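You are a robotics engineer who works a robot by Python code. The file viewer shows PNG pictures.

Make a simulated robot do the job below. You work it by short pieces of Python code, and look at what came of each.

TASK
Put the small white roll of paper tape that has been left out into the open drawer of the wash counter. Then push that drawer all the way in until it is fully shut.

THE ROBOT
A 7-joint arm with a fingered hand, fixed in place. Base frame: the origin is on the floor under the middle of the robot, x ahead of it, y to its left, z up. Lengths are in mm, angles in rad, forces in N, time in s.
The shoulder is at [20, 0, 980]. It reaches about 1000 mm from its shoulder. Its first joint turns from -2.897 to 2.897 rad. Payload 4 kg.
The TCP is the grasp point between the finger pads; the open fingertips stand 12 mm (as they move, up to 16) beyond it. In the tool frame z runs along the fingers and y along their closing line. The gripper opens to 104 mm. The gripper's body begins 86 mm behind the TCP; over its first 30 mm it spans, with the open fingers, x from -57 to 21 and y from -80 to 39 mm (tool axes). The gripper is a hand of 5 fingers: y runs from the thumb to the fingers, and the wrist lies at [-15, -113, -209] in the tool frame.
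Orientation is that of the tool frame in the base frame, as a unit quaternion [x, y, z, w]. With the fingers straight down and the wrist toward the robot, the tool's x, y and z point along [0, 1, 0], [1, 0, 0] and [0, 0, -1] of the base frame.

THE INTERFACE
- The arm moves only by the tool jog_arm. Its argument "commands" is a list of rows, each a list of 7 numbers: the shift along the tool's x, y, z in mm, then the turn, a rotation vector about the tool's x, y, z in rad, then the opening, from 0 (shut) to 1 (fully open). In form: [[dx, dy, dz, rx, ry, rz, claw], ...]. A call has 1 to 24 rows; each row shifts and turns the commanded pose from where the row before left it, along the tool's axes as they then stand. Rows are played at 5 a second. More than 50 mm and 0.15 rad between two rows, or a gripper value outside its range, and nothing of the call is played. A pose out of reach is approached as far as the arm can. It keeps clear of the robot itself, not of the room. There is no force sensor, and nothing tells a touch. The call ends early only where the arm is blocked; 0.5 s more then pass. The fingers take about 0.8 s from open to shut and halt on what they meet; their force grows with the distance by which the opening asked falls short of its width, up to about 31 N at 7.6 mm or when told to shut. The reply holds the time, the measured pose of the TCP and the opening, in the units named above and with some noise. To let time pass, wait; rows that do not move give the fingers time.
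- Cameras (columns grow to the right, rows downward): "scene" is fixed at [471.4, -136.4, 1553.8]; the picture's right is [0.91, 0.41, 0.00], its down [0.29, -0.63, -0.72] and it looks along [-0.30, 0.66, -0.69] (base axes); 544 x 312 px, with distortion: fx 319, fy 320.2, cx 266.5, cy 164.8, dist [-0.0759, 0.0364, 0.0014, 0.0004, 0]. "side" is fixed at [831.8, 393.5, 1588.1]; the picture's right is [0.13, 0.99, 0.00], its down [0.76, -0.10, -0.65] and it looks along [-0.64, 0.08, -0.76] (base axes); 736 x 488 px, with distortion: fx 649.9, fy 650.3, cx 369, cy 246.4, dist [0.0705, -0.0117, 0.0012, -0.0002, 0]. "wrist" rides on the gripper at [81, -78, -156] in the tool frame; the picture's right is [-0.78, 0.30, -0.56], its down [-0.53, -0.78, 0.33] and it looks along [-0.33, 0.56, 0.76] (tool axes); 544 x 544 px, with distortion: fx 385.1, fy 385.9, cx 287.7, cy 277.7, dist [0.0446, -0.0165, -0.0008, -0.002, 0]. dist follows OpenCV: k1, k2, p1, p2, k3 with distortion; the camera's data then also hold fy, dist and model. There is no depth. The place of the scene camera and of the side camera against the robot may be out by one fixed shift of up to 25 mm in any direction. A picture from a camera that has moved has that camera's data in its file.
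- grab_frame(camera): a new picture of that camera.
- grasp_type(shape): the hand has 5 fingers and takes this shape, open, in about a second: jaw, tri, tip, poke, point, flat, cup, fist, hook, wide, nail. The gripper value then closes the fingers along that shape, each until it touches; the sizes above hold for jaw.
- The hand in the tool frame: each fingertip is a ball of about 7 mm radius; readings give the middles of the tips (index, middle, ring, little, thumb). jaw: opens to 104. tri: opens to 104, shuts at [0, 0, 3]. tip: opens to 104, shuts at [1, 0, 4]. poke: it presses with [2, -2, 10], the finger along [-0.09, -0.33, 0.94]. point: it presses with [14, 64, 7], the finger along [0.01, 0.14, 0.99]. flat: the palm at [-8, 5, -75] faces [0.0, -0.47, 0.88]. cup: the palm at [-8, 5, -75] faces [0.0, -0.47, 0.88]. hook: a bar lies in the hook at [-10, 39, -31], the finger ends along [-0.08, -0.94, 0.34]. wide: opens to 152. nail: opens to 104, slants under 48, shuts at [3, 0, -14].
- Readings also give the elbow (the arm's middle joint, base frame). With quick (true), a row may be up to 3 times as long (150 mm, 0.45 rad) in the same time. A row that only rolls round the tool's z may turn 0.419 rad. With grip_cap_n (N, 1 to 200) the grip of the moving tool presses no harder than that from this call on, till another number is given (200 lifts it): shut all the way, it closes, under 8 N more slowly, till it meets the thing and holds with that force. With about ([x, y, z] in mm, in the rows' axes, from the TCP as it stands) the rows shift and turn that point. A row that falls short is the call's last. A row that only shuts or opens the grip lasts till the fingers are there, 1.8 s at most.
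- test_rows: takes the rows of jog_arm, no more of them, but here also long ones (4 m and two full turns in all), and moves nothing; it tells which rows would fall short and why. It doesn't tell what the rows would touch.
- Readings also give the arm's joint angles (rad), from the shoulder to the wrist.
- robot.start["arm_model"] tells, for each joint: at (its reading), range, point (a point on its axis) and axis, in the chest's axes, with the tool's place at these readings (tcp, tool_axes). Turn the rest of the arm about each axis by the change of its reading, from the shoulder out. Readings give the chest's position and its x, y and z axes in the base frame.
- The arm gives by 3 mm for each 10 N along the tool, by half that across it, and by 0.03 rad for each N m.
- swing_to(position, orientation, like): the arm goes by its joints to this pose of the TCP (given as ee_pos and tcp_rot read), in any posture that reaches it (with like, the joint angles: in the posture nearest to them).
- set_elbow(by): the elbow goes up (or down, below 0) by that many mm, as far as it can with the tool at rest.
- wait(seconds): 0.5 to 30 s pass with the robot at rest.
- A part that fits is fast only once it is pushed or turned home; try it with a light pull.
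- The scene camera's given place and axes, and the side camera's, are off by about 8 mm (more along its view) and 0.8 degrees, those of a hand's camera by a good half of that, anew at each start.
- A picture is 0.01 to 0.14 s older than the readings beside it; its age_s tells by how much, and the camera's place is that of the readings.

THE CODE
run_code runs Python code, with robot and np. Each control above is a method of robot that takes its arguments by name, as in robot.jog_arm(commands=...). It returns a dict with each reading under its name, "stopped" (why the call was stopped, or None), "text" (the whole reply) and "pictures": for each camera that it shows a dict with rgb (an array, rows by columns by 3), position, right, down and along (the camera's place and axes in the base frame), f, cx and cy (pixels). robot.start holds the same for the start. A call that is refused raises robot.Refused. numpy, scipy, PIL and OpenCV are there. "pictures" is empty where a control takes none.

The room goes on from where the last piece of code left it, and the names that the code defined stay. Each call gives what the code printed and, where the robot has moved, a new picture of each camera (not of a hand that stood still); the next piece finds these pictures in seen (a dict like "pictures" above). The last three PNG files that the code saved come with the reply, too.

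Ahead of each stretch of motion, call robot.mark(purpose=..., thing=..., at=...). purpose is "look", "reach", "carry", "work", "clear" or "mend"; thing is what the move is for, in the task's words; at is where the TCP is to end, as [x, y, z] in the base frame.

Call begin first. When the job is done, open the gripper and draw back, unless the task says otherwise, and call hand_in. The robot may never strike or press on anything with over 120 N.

Request:
begin()

```text
The code runs in /workdir/runs/start0.
time: 0.0
ee_pos: [334.2, 278.3, 1054.8]
tcp_rot: [0.707, 0.707, 0.0, 0.0]
width: 103.6
shape: jaw
fingertips: [[6.3, 58.1, 3.0], [-11.7, 59.2, 4.5], [-28.2, 59.0, 0.1], [-43.0, 57.0, -19.1], [-0.2, -58.4, 2.5]]
joint angles: [0.312, -0.243, 1.063, 1.922, -0.3, 0.888, 0.927]
elbow: [-66.3, 27.5, 1348.9]
chest position: [-0.4, 0.5, 978.8]
chest axes: [[1.0, 0.0, 0.0], [0.0, 1.0, 0.0], [0.0, 0.0, 1.0]]
at 0 s; pictures: scene, wrist, side
```

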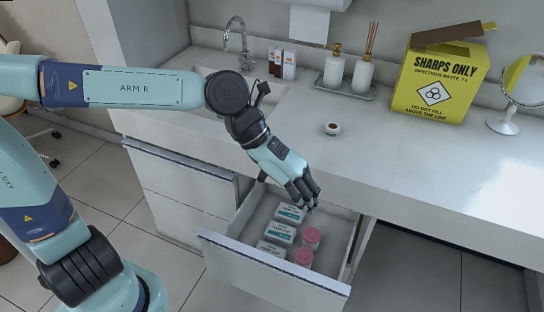

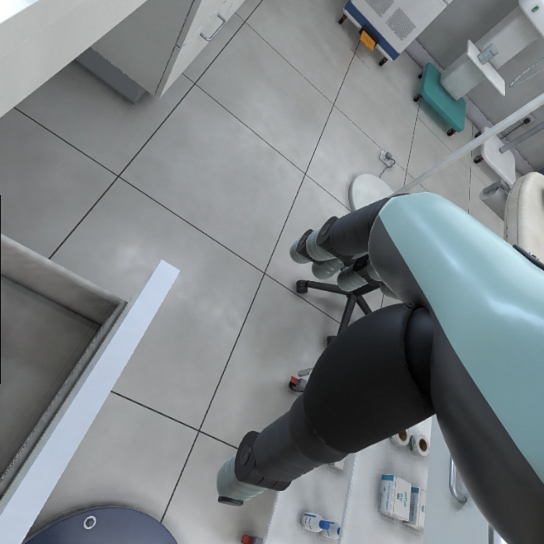

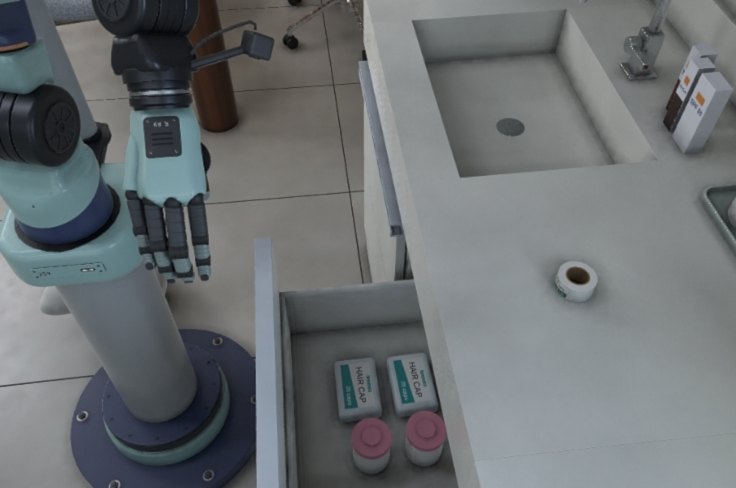

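```python
import numpy as np, cv2
from PIL import Image
S=robot.start
print(S.keys())
for k,v in S.items():
    if k!='pictures': print(k,v)
for c,p in S['pictures'].items():
    print(c,{k:(v if k!='rgb' else v.shape) for k,v in p.items()})
def save(p,name,scale=2,crop=None):
    im=Image.fromarray(np.asarray(p['rgb']).astype(np.uint8))
    if crop: im=im.crop(crop)
    im=im.resize((int(im.width*scale),int(im.height*scale)),Image.BICUBIC)
    im.save(name)
save(S['pictures']['scene'],'scene.png',3)
save(S['pictures']['side'],'side.png',2)
```

```text
dict_keys(['stopped', 'text', 'time', 'ee_pos', 'tcp_rot', 'width', 'shape', 'fingertips', 'joint angles', 'elbow', 'chest position', 'chest axes', 'pictures', 'arm_model'])
stopped None
text time: 0.0
ee_pos: [334.2, 278.3, 1054.8]
tcp_rot: [0.707, 0.707, 0.0, 0.0]
width: 103.6
shape: jaw
fingertips: [[6.3, 58.1, 3.0], [-11.7, 59.2, 4.5], [-28.2, 59.0, 0.1], [-43.0, 57.0, -19.1], [-0.2, -58.4, 2.5]]
joint angles: [0.312, -0.243, 1.063, 1.922, -0.3, 0.888, 0.927]
elbow: [-66.3, 27.5, 1348.9]
chest position: [-0.4, 0.5, 978.8]
chest axes: [[1.0, 0.0, 0.0], [0.0, 1.0, 0.0], [0.0, 0.0, 1.0]]
time 0.0
ee_pos [334.2, 278.3, 1054.8]
tcp_rot [0.707, 0.707, 0.0, 0.0]
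width 103.6
shape jaw
fingertips [[6.3, 58.1, 3.0], [-11.7, 59.2, 4.5], [-28.2, 59.0, 0.1], [-43.0, 57.0, -19.1], [-0.2, -58.4, 2.5]]
joint angles [0.312, -0.243, 1.063, 1.922, -0.3, 0.888, 0.927]
elbow [-66.3, 27.5, 1348.9]
chest position [-0.4, 0.5, 978.8]
chest axes [[1.0, 0.0, 0.0], [0.0, 1.0, 0.0], [0.0, 0.0, 1.0]]
arm_model {'at': [0.31172, -0.24208, 1.06378, 1.92143, -0.3002, 0.8875, 0.92712], 'range': [[-2.86234, 2.86234], [-1.46608, 2.05949], [-2.56563, 2.56563], [0.03491, 2.6529], [-2.86234, 2.86234], [-2.00713, 2.00713], [-3.00197, 3.00197]], 'point': [[20.0, 0.0, -190.0], [20.0, 0.0, 0.0], [-6.0, 8.4, 110.7], [-66.7, 27.9, 368.9], [24.7, 103.4, 341.7], [218.9, 263.7, 283.7], [261.0, 263.7, 227.8]], 'axis': [[0.0, 0.0, -1.0], [0.3067, 0.9518, 0.0], [-0.2282, 0.0735, 0.9708], [-0.6588, 0.7225, -0.2096], [0.7516, 0.6203, -0.2242], [-0.6388, 0.5999, -0.4817], [0.6019, -0.0002, -0.7986]], 'slides': [False, False, False, False, False, False, False], 'tcp': [332.4, 278.6, 74.5], 'tool_axes': [[0.0, 1.0, -0.0003], [1.0, 0.0, 0.0001], [0.0001, -0.0003, -1.0]]}
scene {'position': array([ 471.4, -136.4, 1553.8]), 'right': array([0.9113, 0.4117, 0.    ]), 'down': array([ 0.2855, -0.6319, -0.7206]), 'along': array([-0.2967,  0.6567, -0.6934]), 'f': 319.0, 'cx': 266.5, 'cy': 164.8, 'fy': 320.2, 'dist': array([-0.0759,  0.0364,  0.0014,  0.0004,  0.    ]), 'model': 'radial', 'age_s': 0.025, 'rgb': (312, 544, 3)}
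wrist {'position': array([ 255. ,  359.6, 1209.5]), 'right': array([ 0.2955, -0.7755,  0.5579]), 'down': array([-0.7769, -0.5349, -0.3323]), 'along': array([ 0.5561, -0.3352, -0.7606]), 'f': 385.1, 'cx': 287.7, 'cy': 277.7, 'fy': 385.9, 'dist': array([ 0.0446, -0.0165, -0.0008, -0.002 ,  0.    ]), 'model': 'radial', 'age_s': 0.045, 'rgb': (544, 544, 3)}
side {'position': array([ 831.8,  393.5, 1588.1]), 'right': array([0.1259, 0.992 , 0.    ]), 'down': array([ 0.7569, -0.096 , -0.6464]), 'along': array([-0.6413,  0.0814, -0.763 ]), 'f': 649.9, 'cx': 369.0, 'cy': 246.4, 'fy': 650.3, 'dist': array([ 0.0705, -0.0117,  0.0012, -0.0002,  0.    ]), 'model': 'radial', 'age_s': 0.032, 'rgb': (488, 736, 3)}
at 0 s; pictures: scene.png, side.png
```

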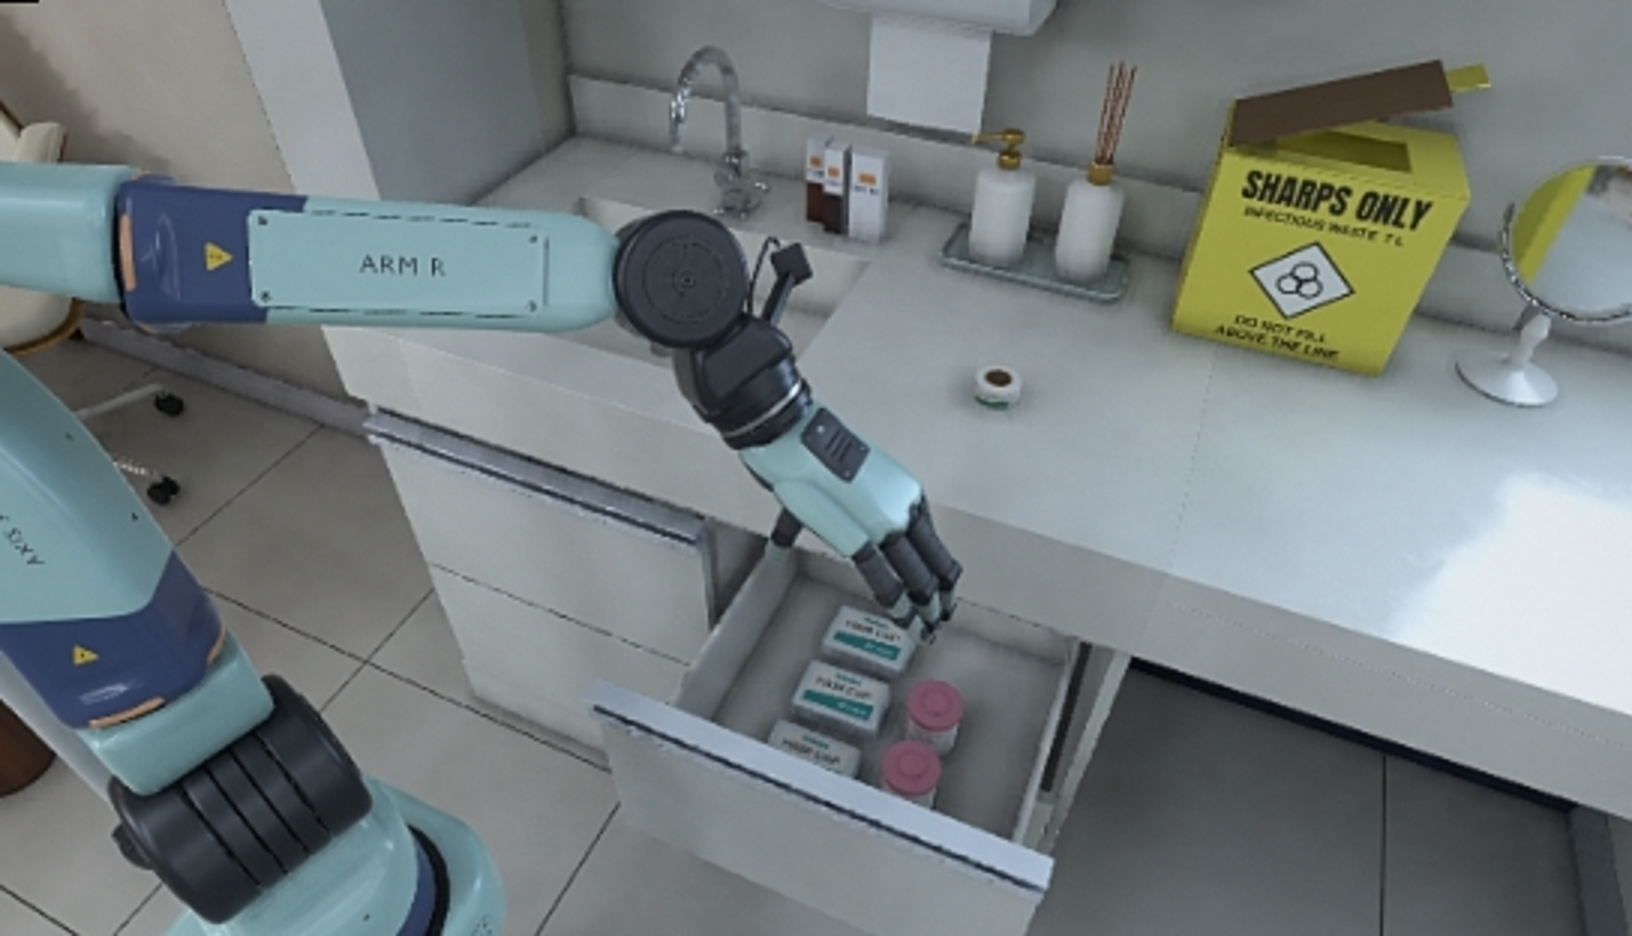

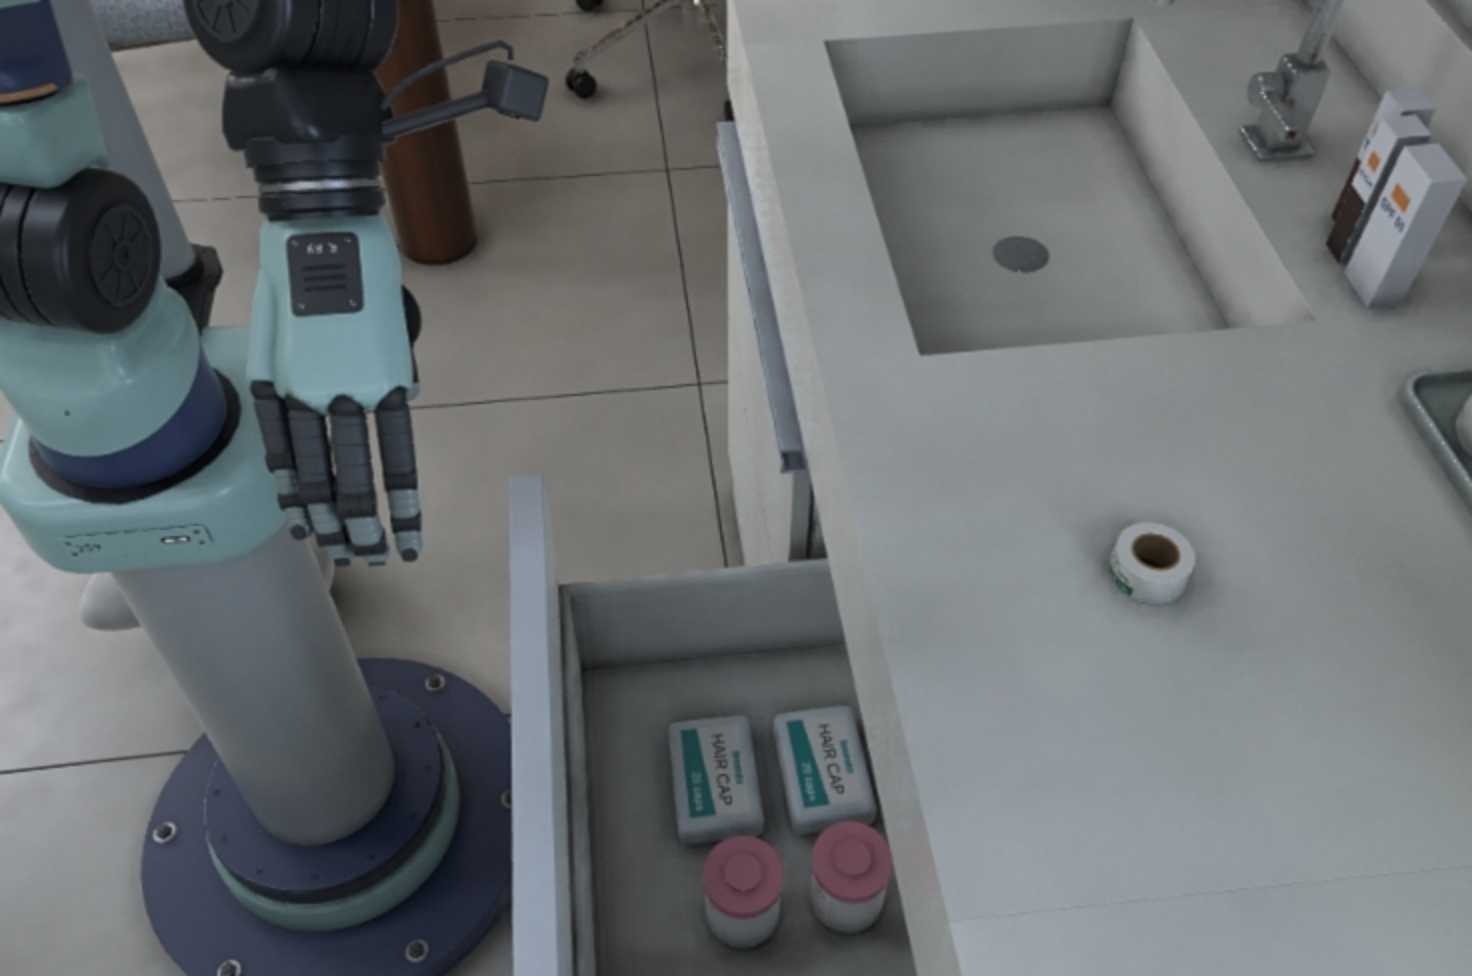

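```python
def grab(c):
    r=robot.grab_frame(camera=c)
    return r['pictures'][c]
def avg(c,n=6):
    ps=[grab(c) for _ in range(n)]
    p=dict(ps[-1]); p['rgb']=np.mean([q['rgb'].astype(float) for q in ps],0).astype(np.uint8)
    return p
P0={c:avg(c) for c in ['scene','side','wrist']}
def K(p): return np.array([[p['f'],0,p['cx']],[0,p['fy'],p['cy']],[0,0,1.]])
def Rm(p): return np.array([p['right'],p['down'],p['along']])
def ray(p,uv):
    x=cv2.undistortPoints(np.array([[uv]],float),K(p),np.array(p['dist'],float))[0,0]
    d=Rm(p).T@np.array([x[0],x[1],1.]); return np.array(p['position'],float),d/np.linalg.norm(d)
def proj(p,X):
    X=np.atleast_2d(np.array(X,float))
    Xc=(X-p['position'])@Rm(p).T
    uv,_=cv2.projectPoints(Xc,np.zeros(3),np.zeros(3),K(p),np.array(p['dist'],float))
    return uv[:,0,:].squeeze()
def onz(p,uv,z):
    o,d=ray(p,uv); return o+d*(z-o[2])/d[2]
def onax(p,uv,ax,v):
    o,d=ray(p,uv); return o+d*(v-o[ax])/d[ax]
def tri(*obs):
    A=np.zeros((3,3));b=np.zeros(3)
    rs=[ray(p,uv) for p,uv in obs]
    for o,d in rs:
        M=np.eye(3)-np.outer(d,d);A+=M;b+=M@o
    X=np.linalg.solve(A,b)
    return X,[float(np.linalg.norm(np.cross(X-o,d))) for o,d in rs]
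from PIL import ImageDraw
def zoom(p,name,crop,scale=8,grid=10,pts=None):
    im=Image.fromarray(np.asarray(p['rgb']).astype(np.uint8)).crop(crop)
    im=im.resize((im.width*scale,im.height*scale),Image.BICUBIC)
    d=ImageDraw.Draw(im)
    for u in range((crop[0]//grid+1)*grid,crop[2],grid):
        x=(u-crop[0]+.5)*scale; d.line([x,0,x,8],fill='red'); d.text((x+2,8),str(u),fill='red')
    for v in range((crop[1]//grid+1)*grid,crop[3],grid):
        y=(v-crop[1]+.5)*scale; d.line([0,y,8,y],fill='red'); d.text((10,y-5),str(v),fill='red')
    if pts is not None:
        for u,v in np.atleast_2d(pts):
            x=(u-crop[0]+.5)*scale;y=(v-crop[1]+.5)*scale
            d.ellipse([x-3,y-3,x+3,y+3],outline='lime')
    im.save(name)
from scipy.spatial.transform import Rotation as Rot
R0=Rot.from_quat(S['tcp_rot']).as_matrix(); p0=np.array(S['ee_pos'])
tips=np.array(S['fingertips'])@R0.T+p0
print(tips)
zoom(P0['scene'],'a.png',(240,100,380,230),8,pts=proj(P0['scene'],tips))
zoom(P0['side'],'b.png',(110,170,300,310),6,pts=proj(P0['side'],tips))
zoom(P0['side'],'c.png',(530,240,620,320),10)
print(tri((P0['scene'],(332.3,125.6)),(P0['side'],(577.5,275.3))))
```

```text
[[ 392.3  284.6 1051.8]
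 [ 393.4  266.6 1050.3]
 [ 393.2  250.1 1054.7]
 [ 391.2  235.3 1073.9]
 [ 275.8  278.1 1052.3]]
(array([323.43087326, 744.63716079, 894.86378668]), [9.695866843503191, 9.695866843503312])
at 0 s; pictures: a.png, b.png, c.png
```

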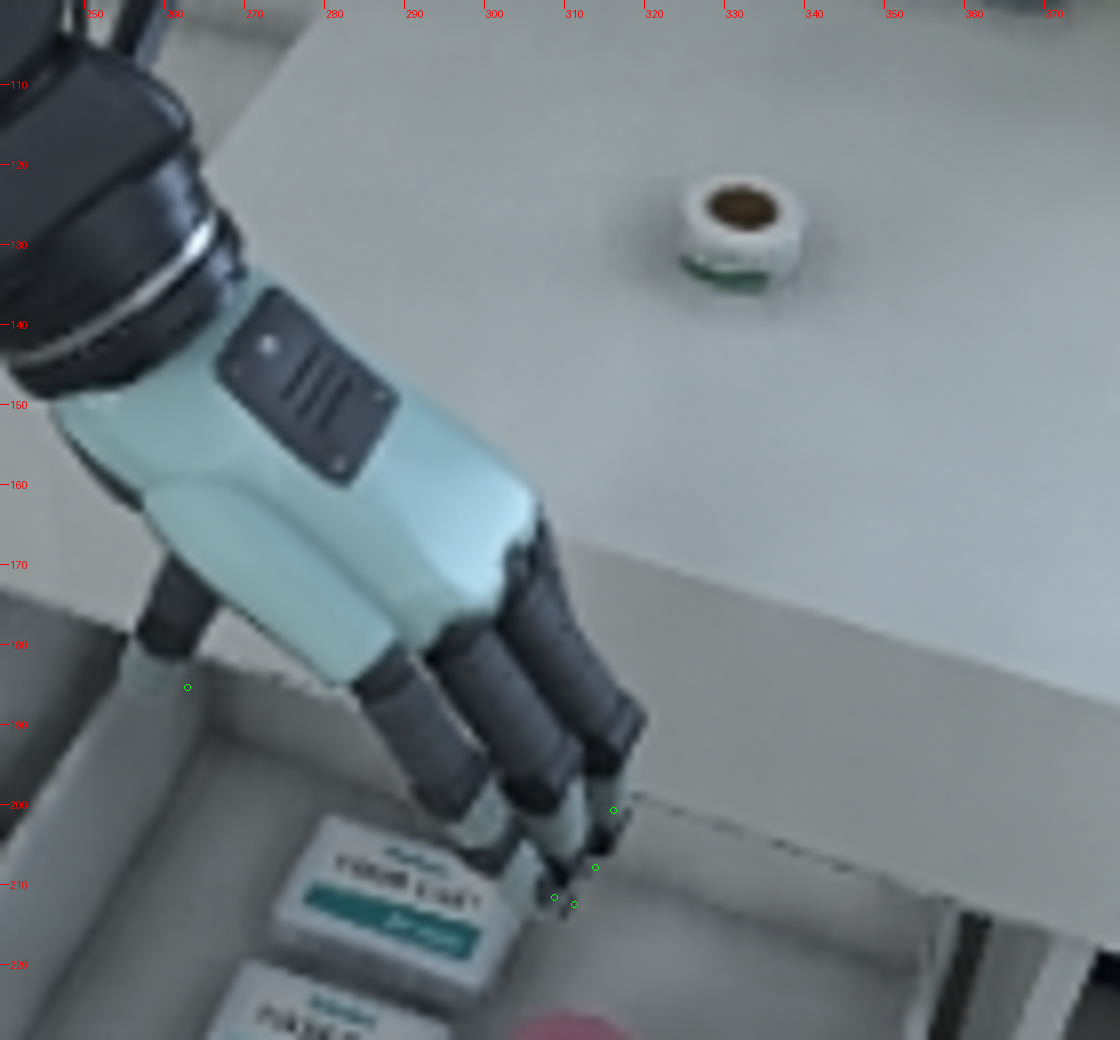

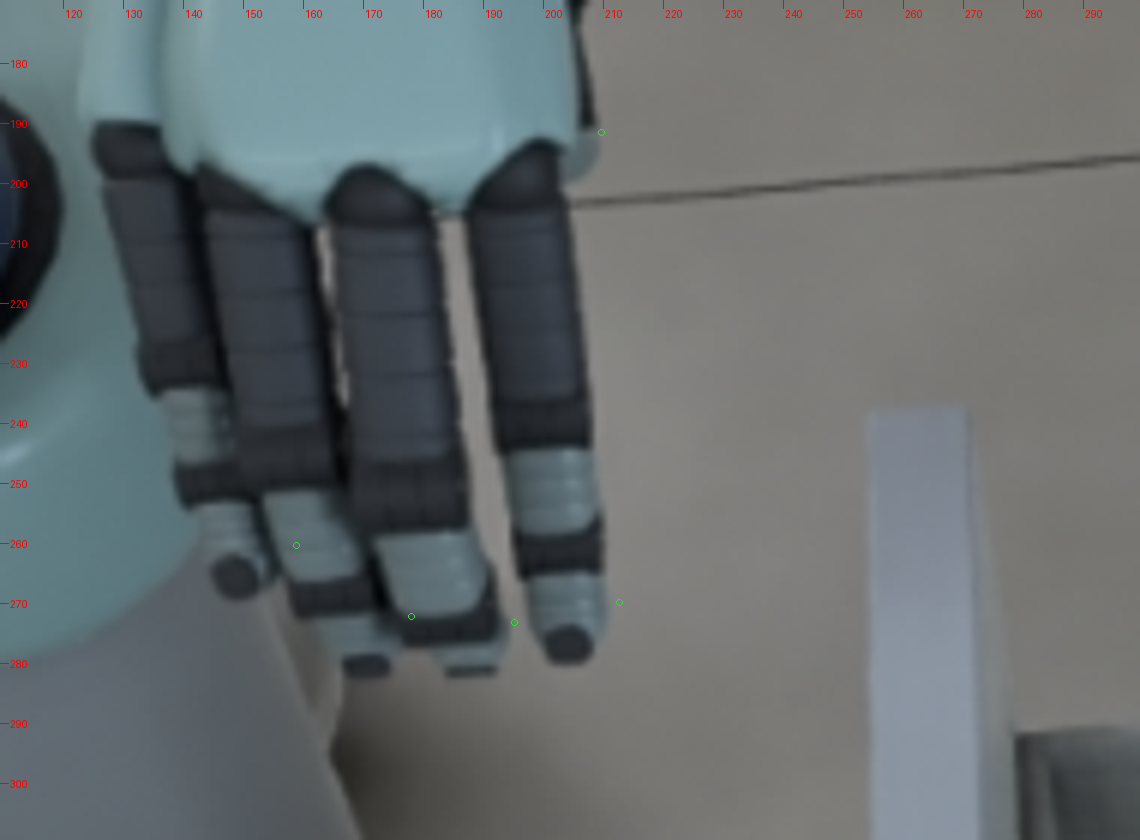

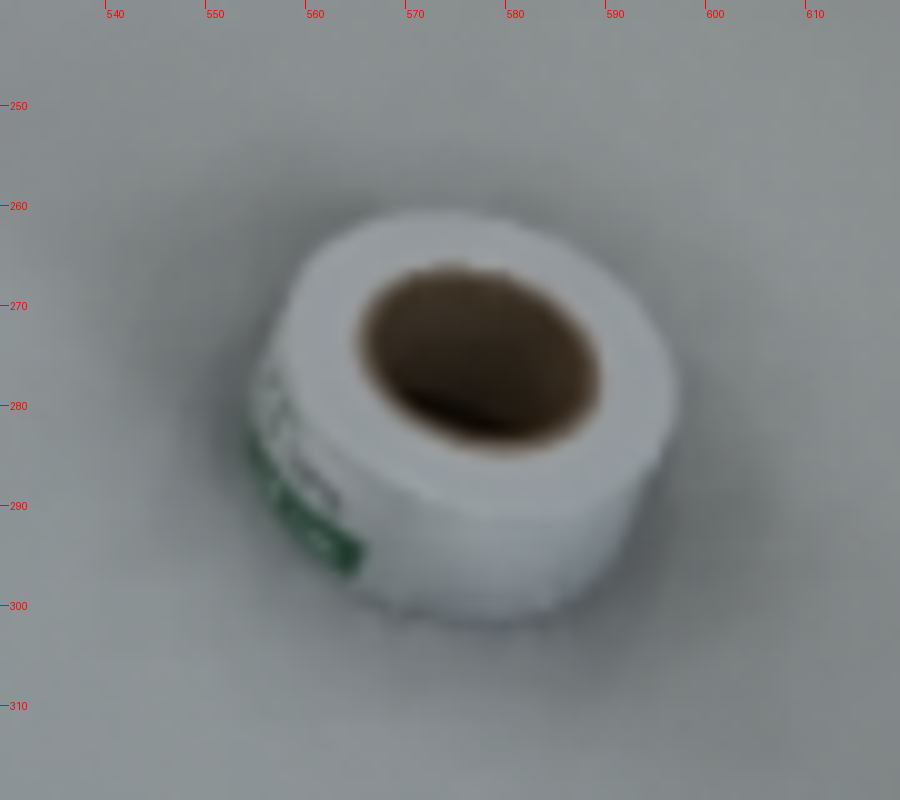

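```python
zoom(P0['scene'],'a.png',(185,165,385,312),7)
zoom(P0['side'],'b.png',(240,220,490,488),5)
zoom(P0['wrist'],'c.png',(0,220,220,544),4)
```

```text
at 0 s; pictures: a.png, b.png, c.png
```

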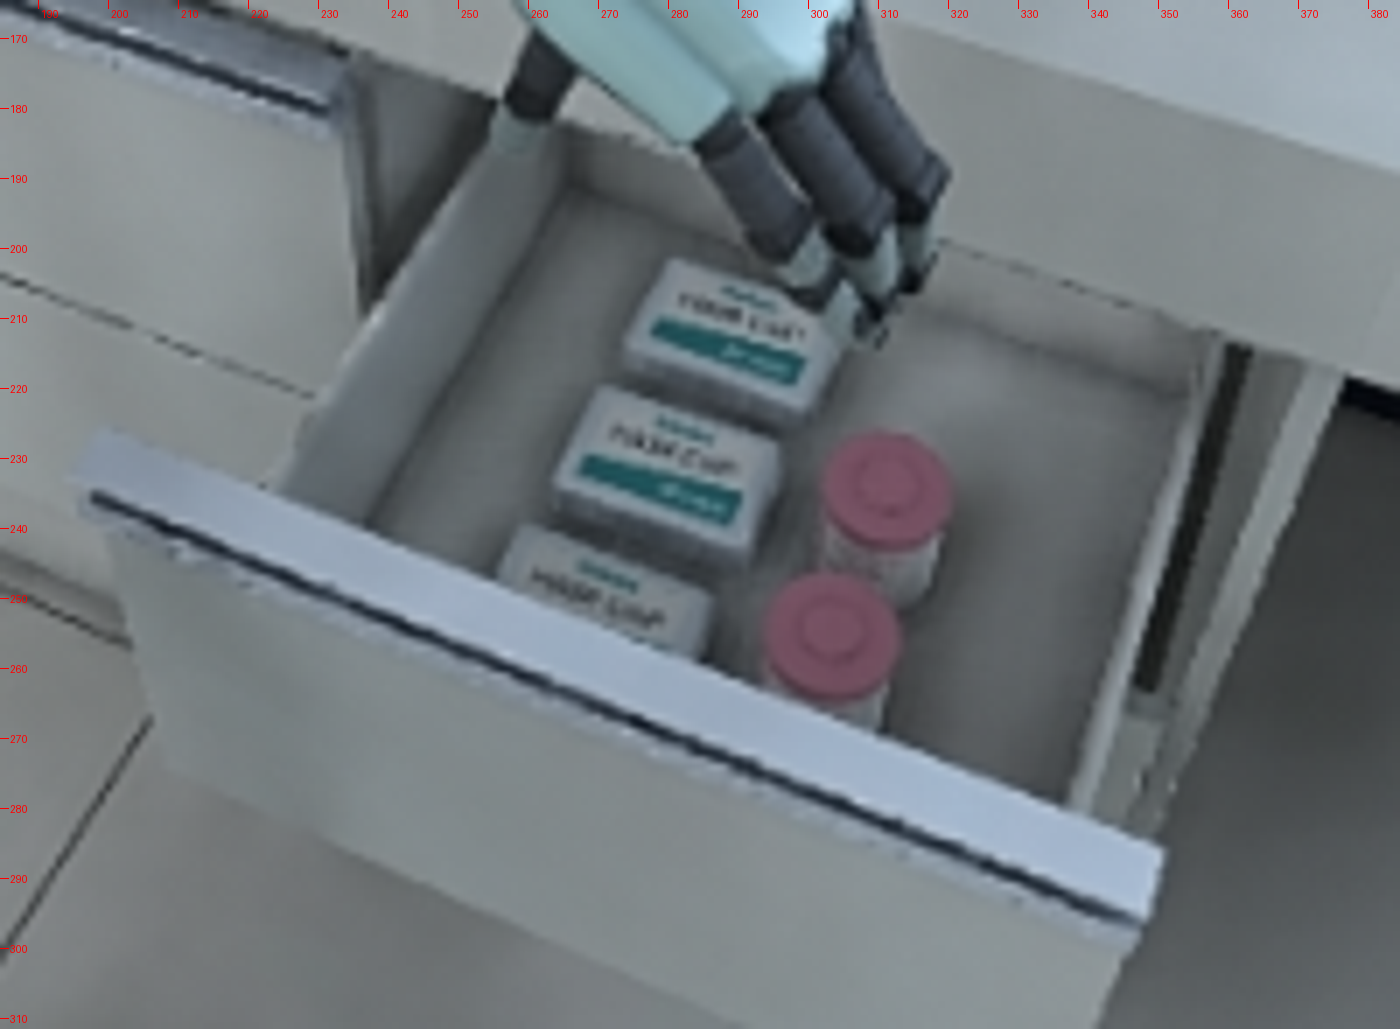

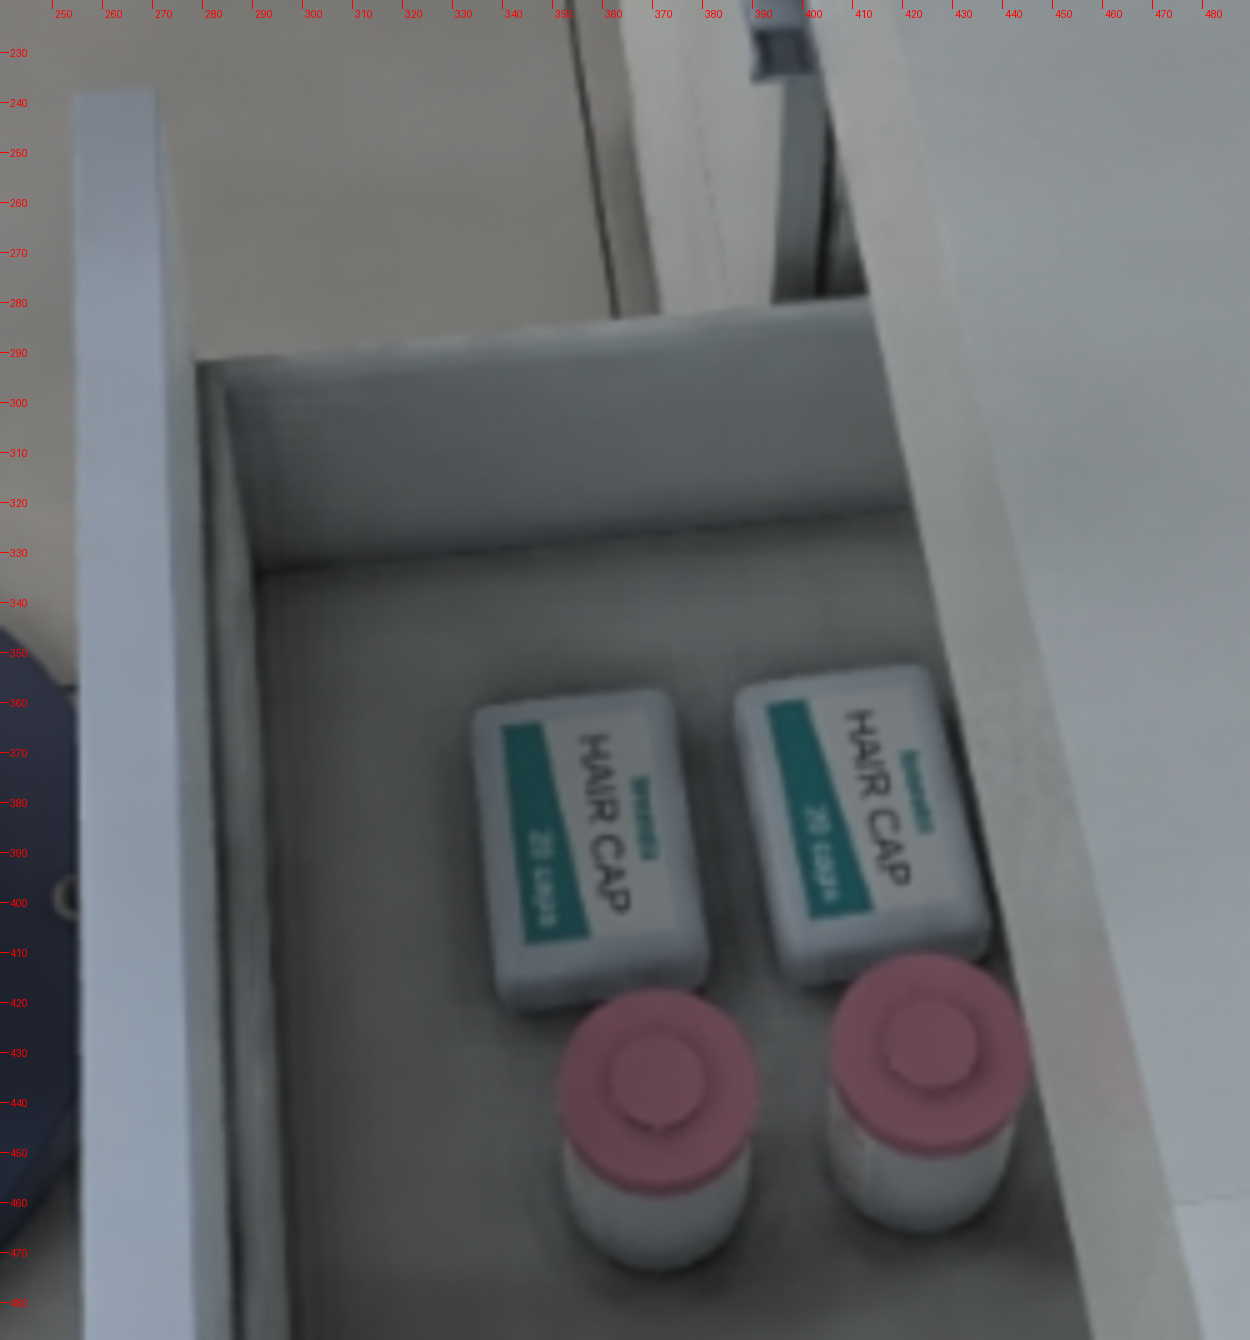

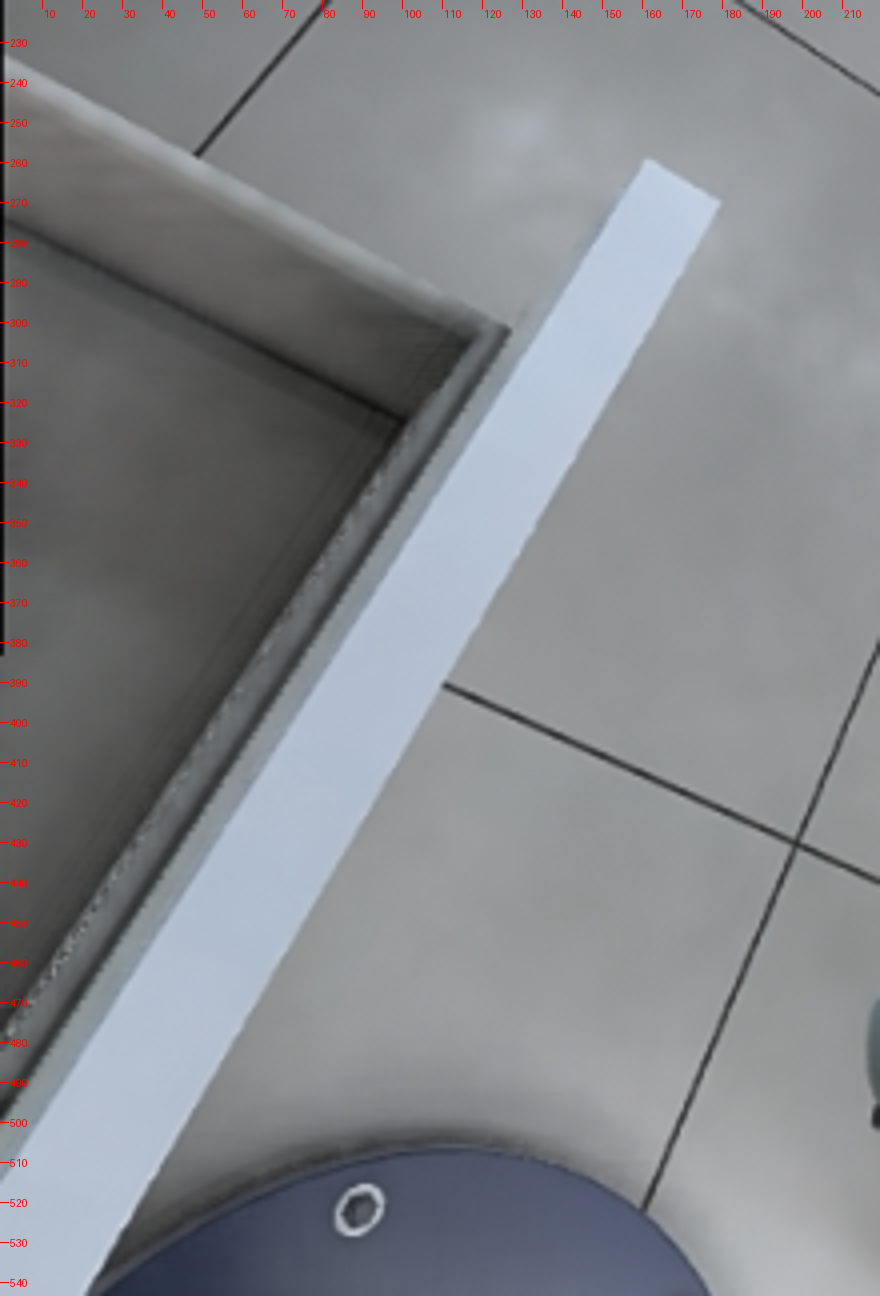

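```python
zoom(P0['scene'],'a.png',(110,0,390,200),5)
zoom(P0['side'],'b.png',(340,0,736,260),4)
zoom(P0['wrist'],'c.png',(0,0,300,220),4)
```

```text
at 0 s; pictures: a.png, b.png, c.png
```

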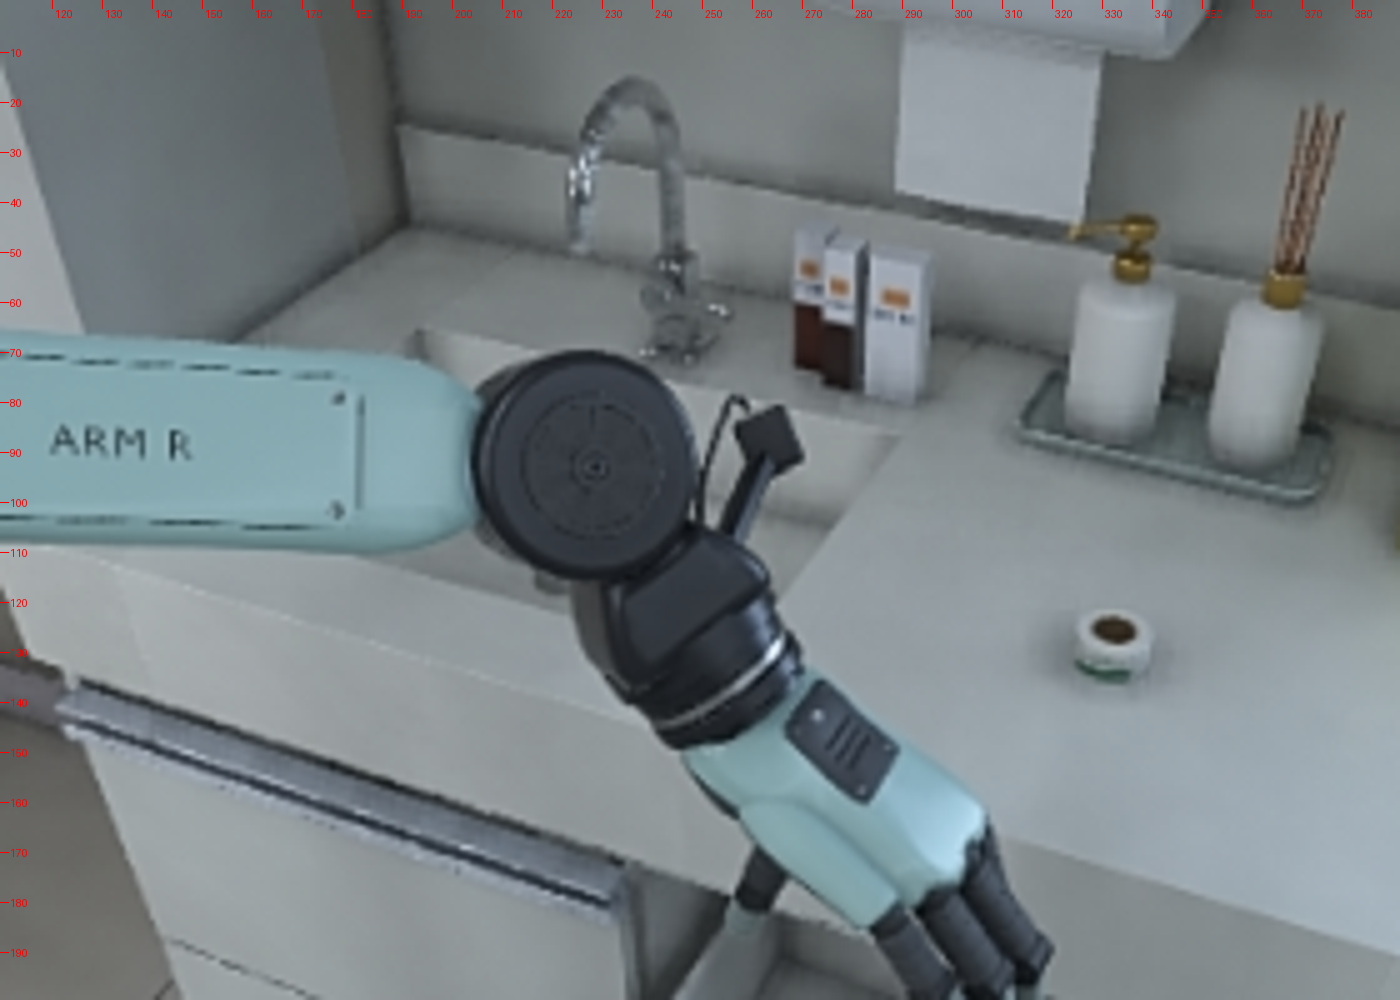

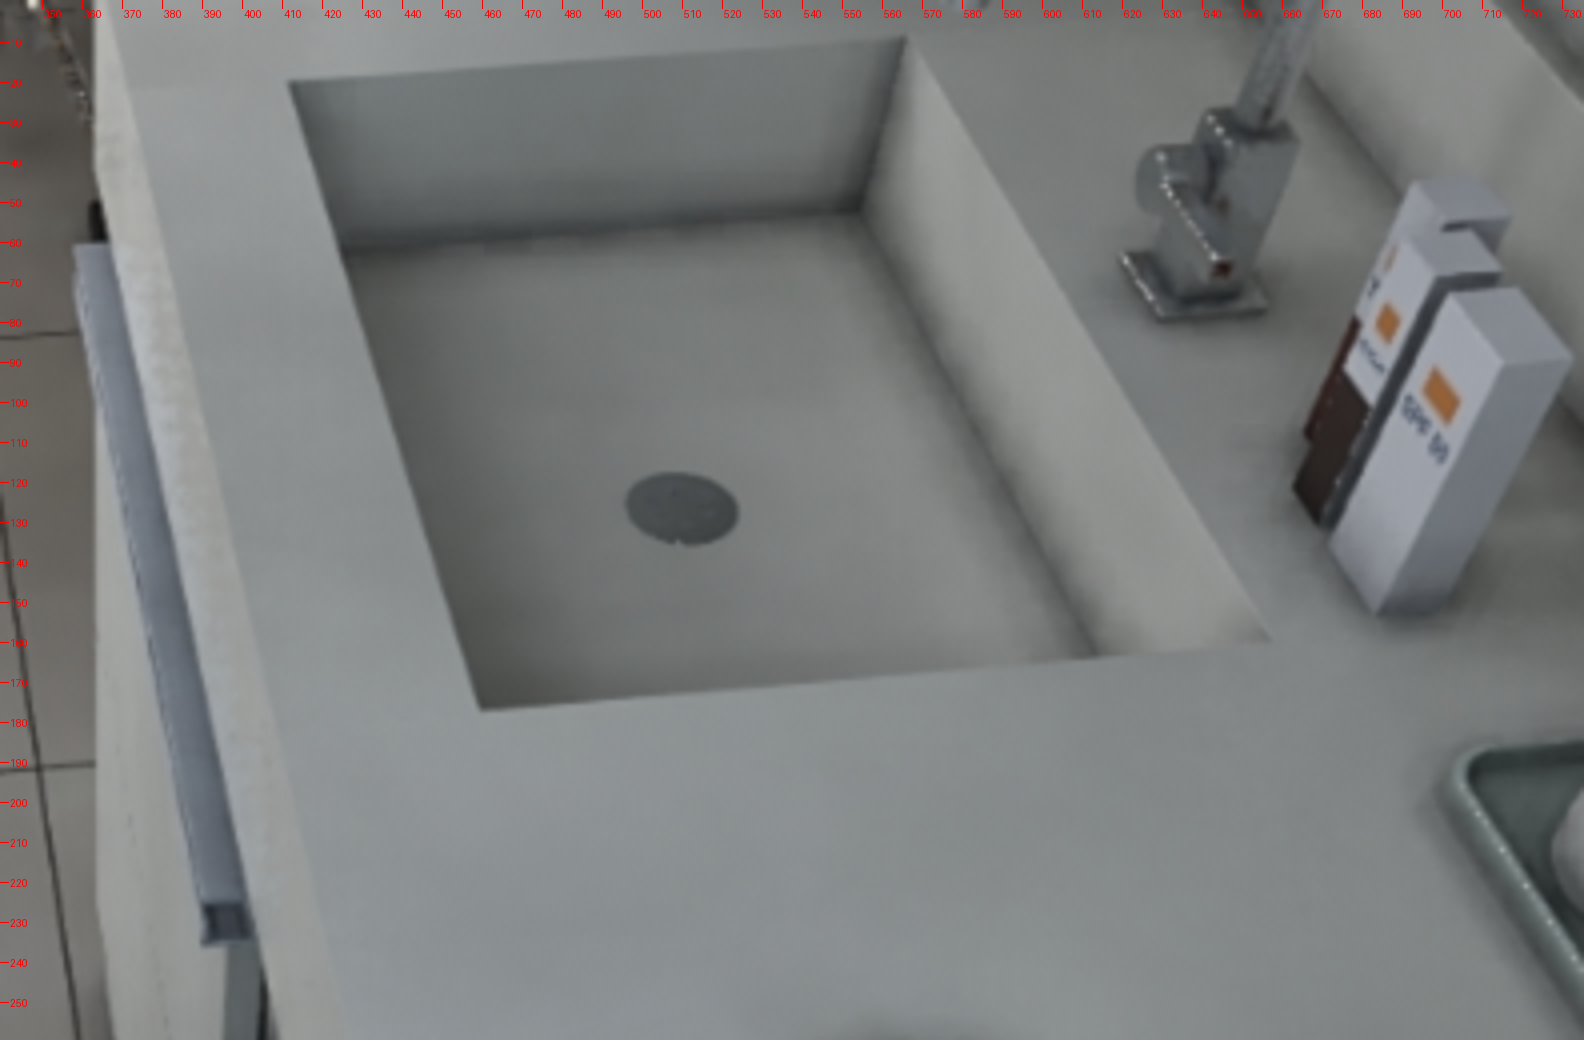

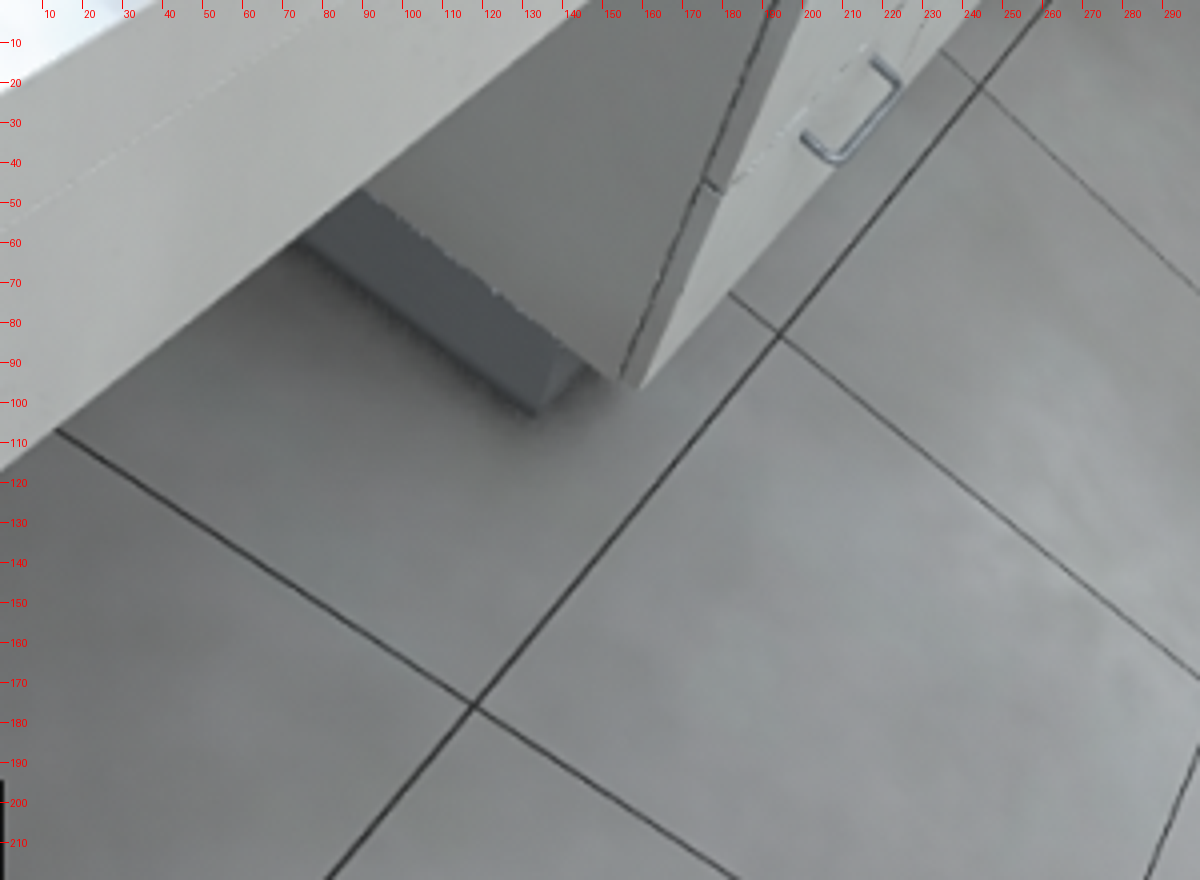

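```python
zoom(P0['side'],'a.png',(110,0,300,200),6)
zoom(P0['side'],'b.png',(50,300,290,488),6)
W=P0['wrist']
print(proj(W,tips))
zoom(W,'c.png',(200,190,400,520),4,pts=proj(W,tips))
```

```text
[[306.40041152 253.03908895]
 [328.35408325 269.48816658]
 [353.30239732 282.104878  ]
 [394.37234298 287.73167151]
 [242.42964017 473.66586524]]
at 0 s; pictures: a.png, b.png, c.png
```

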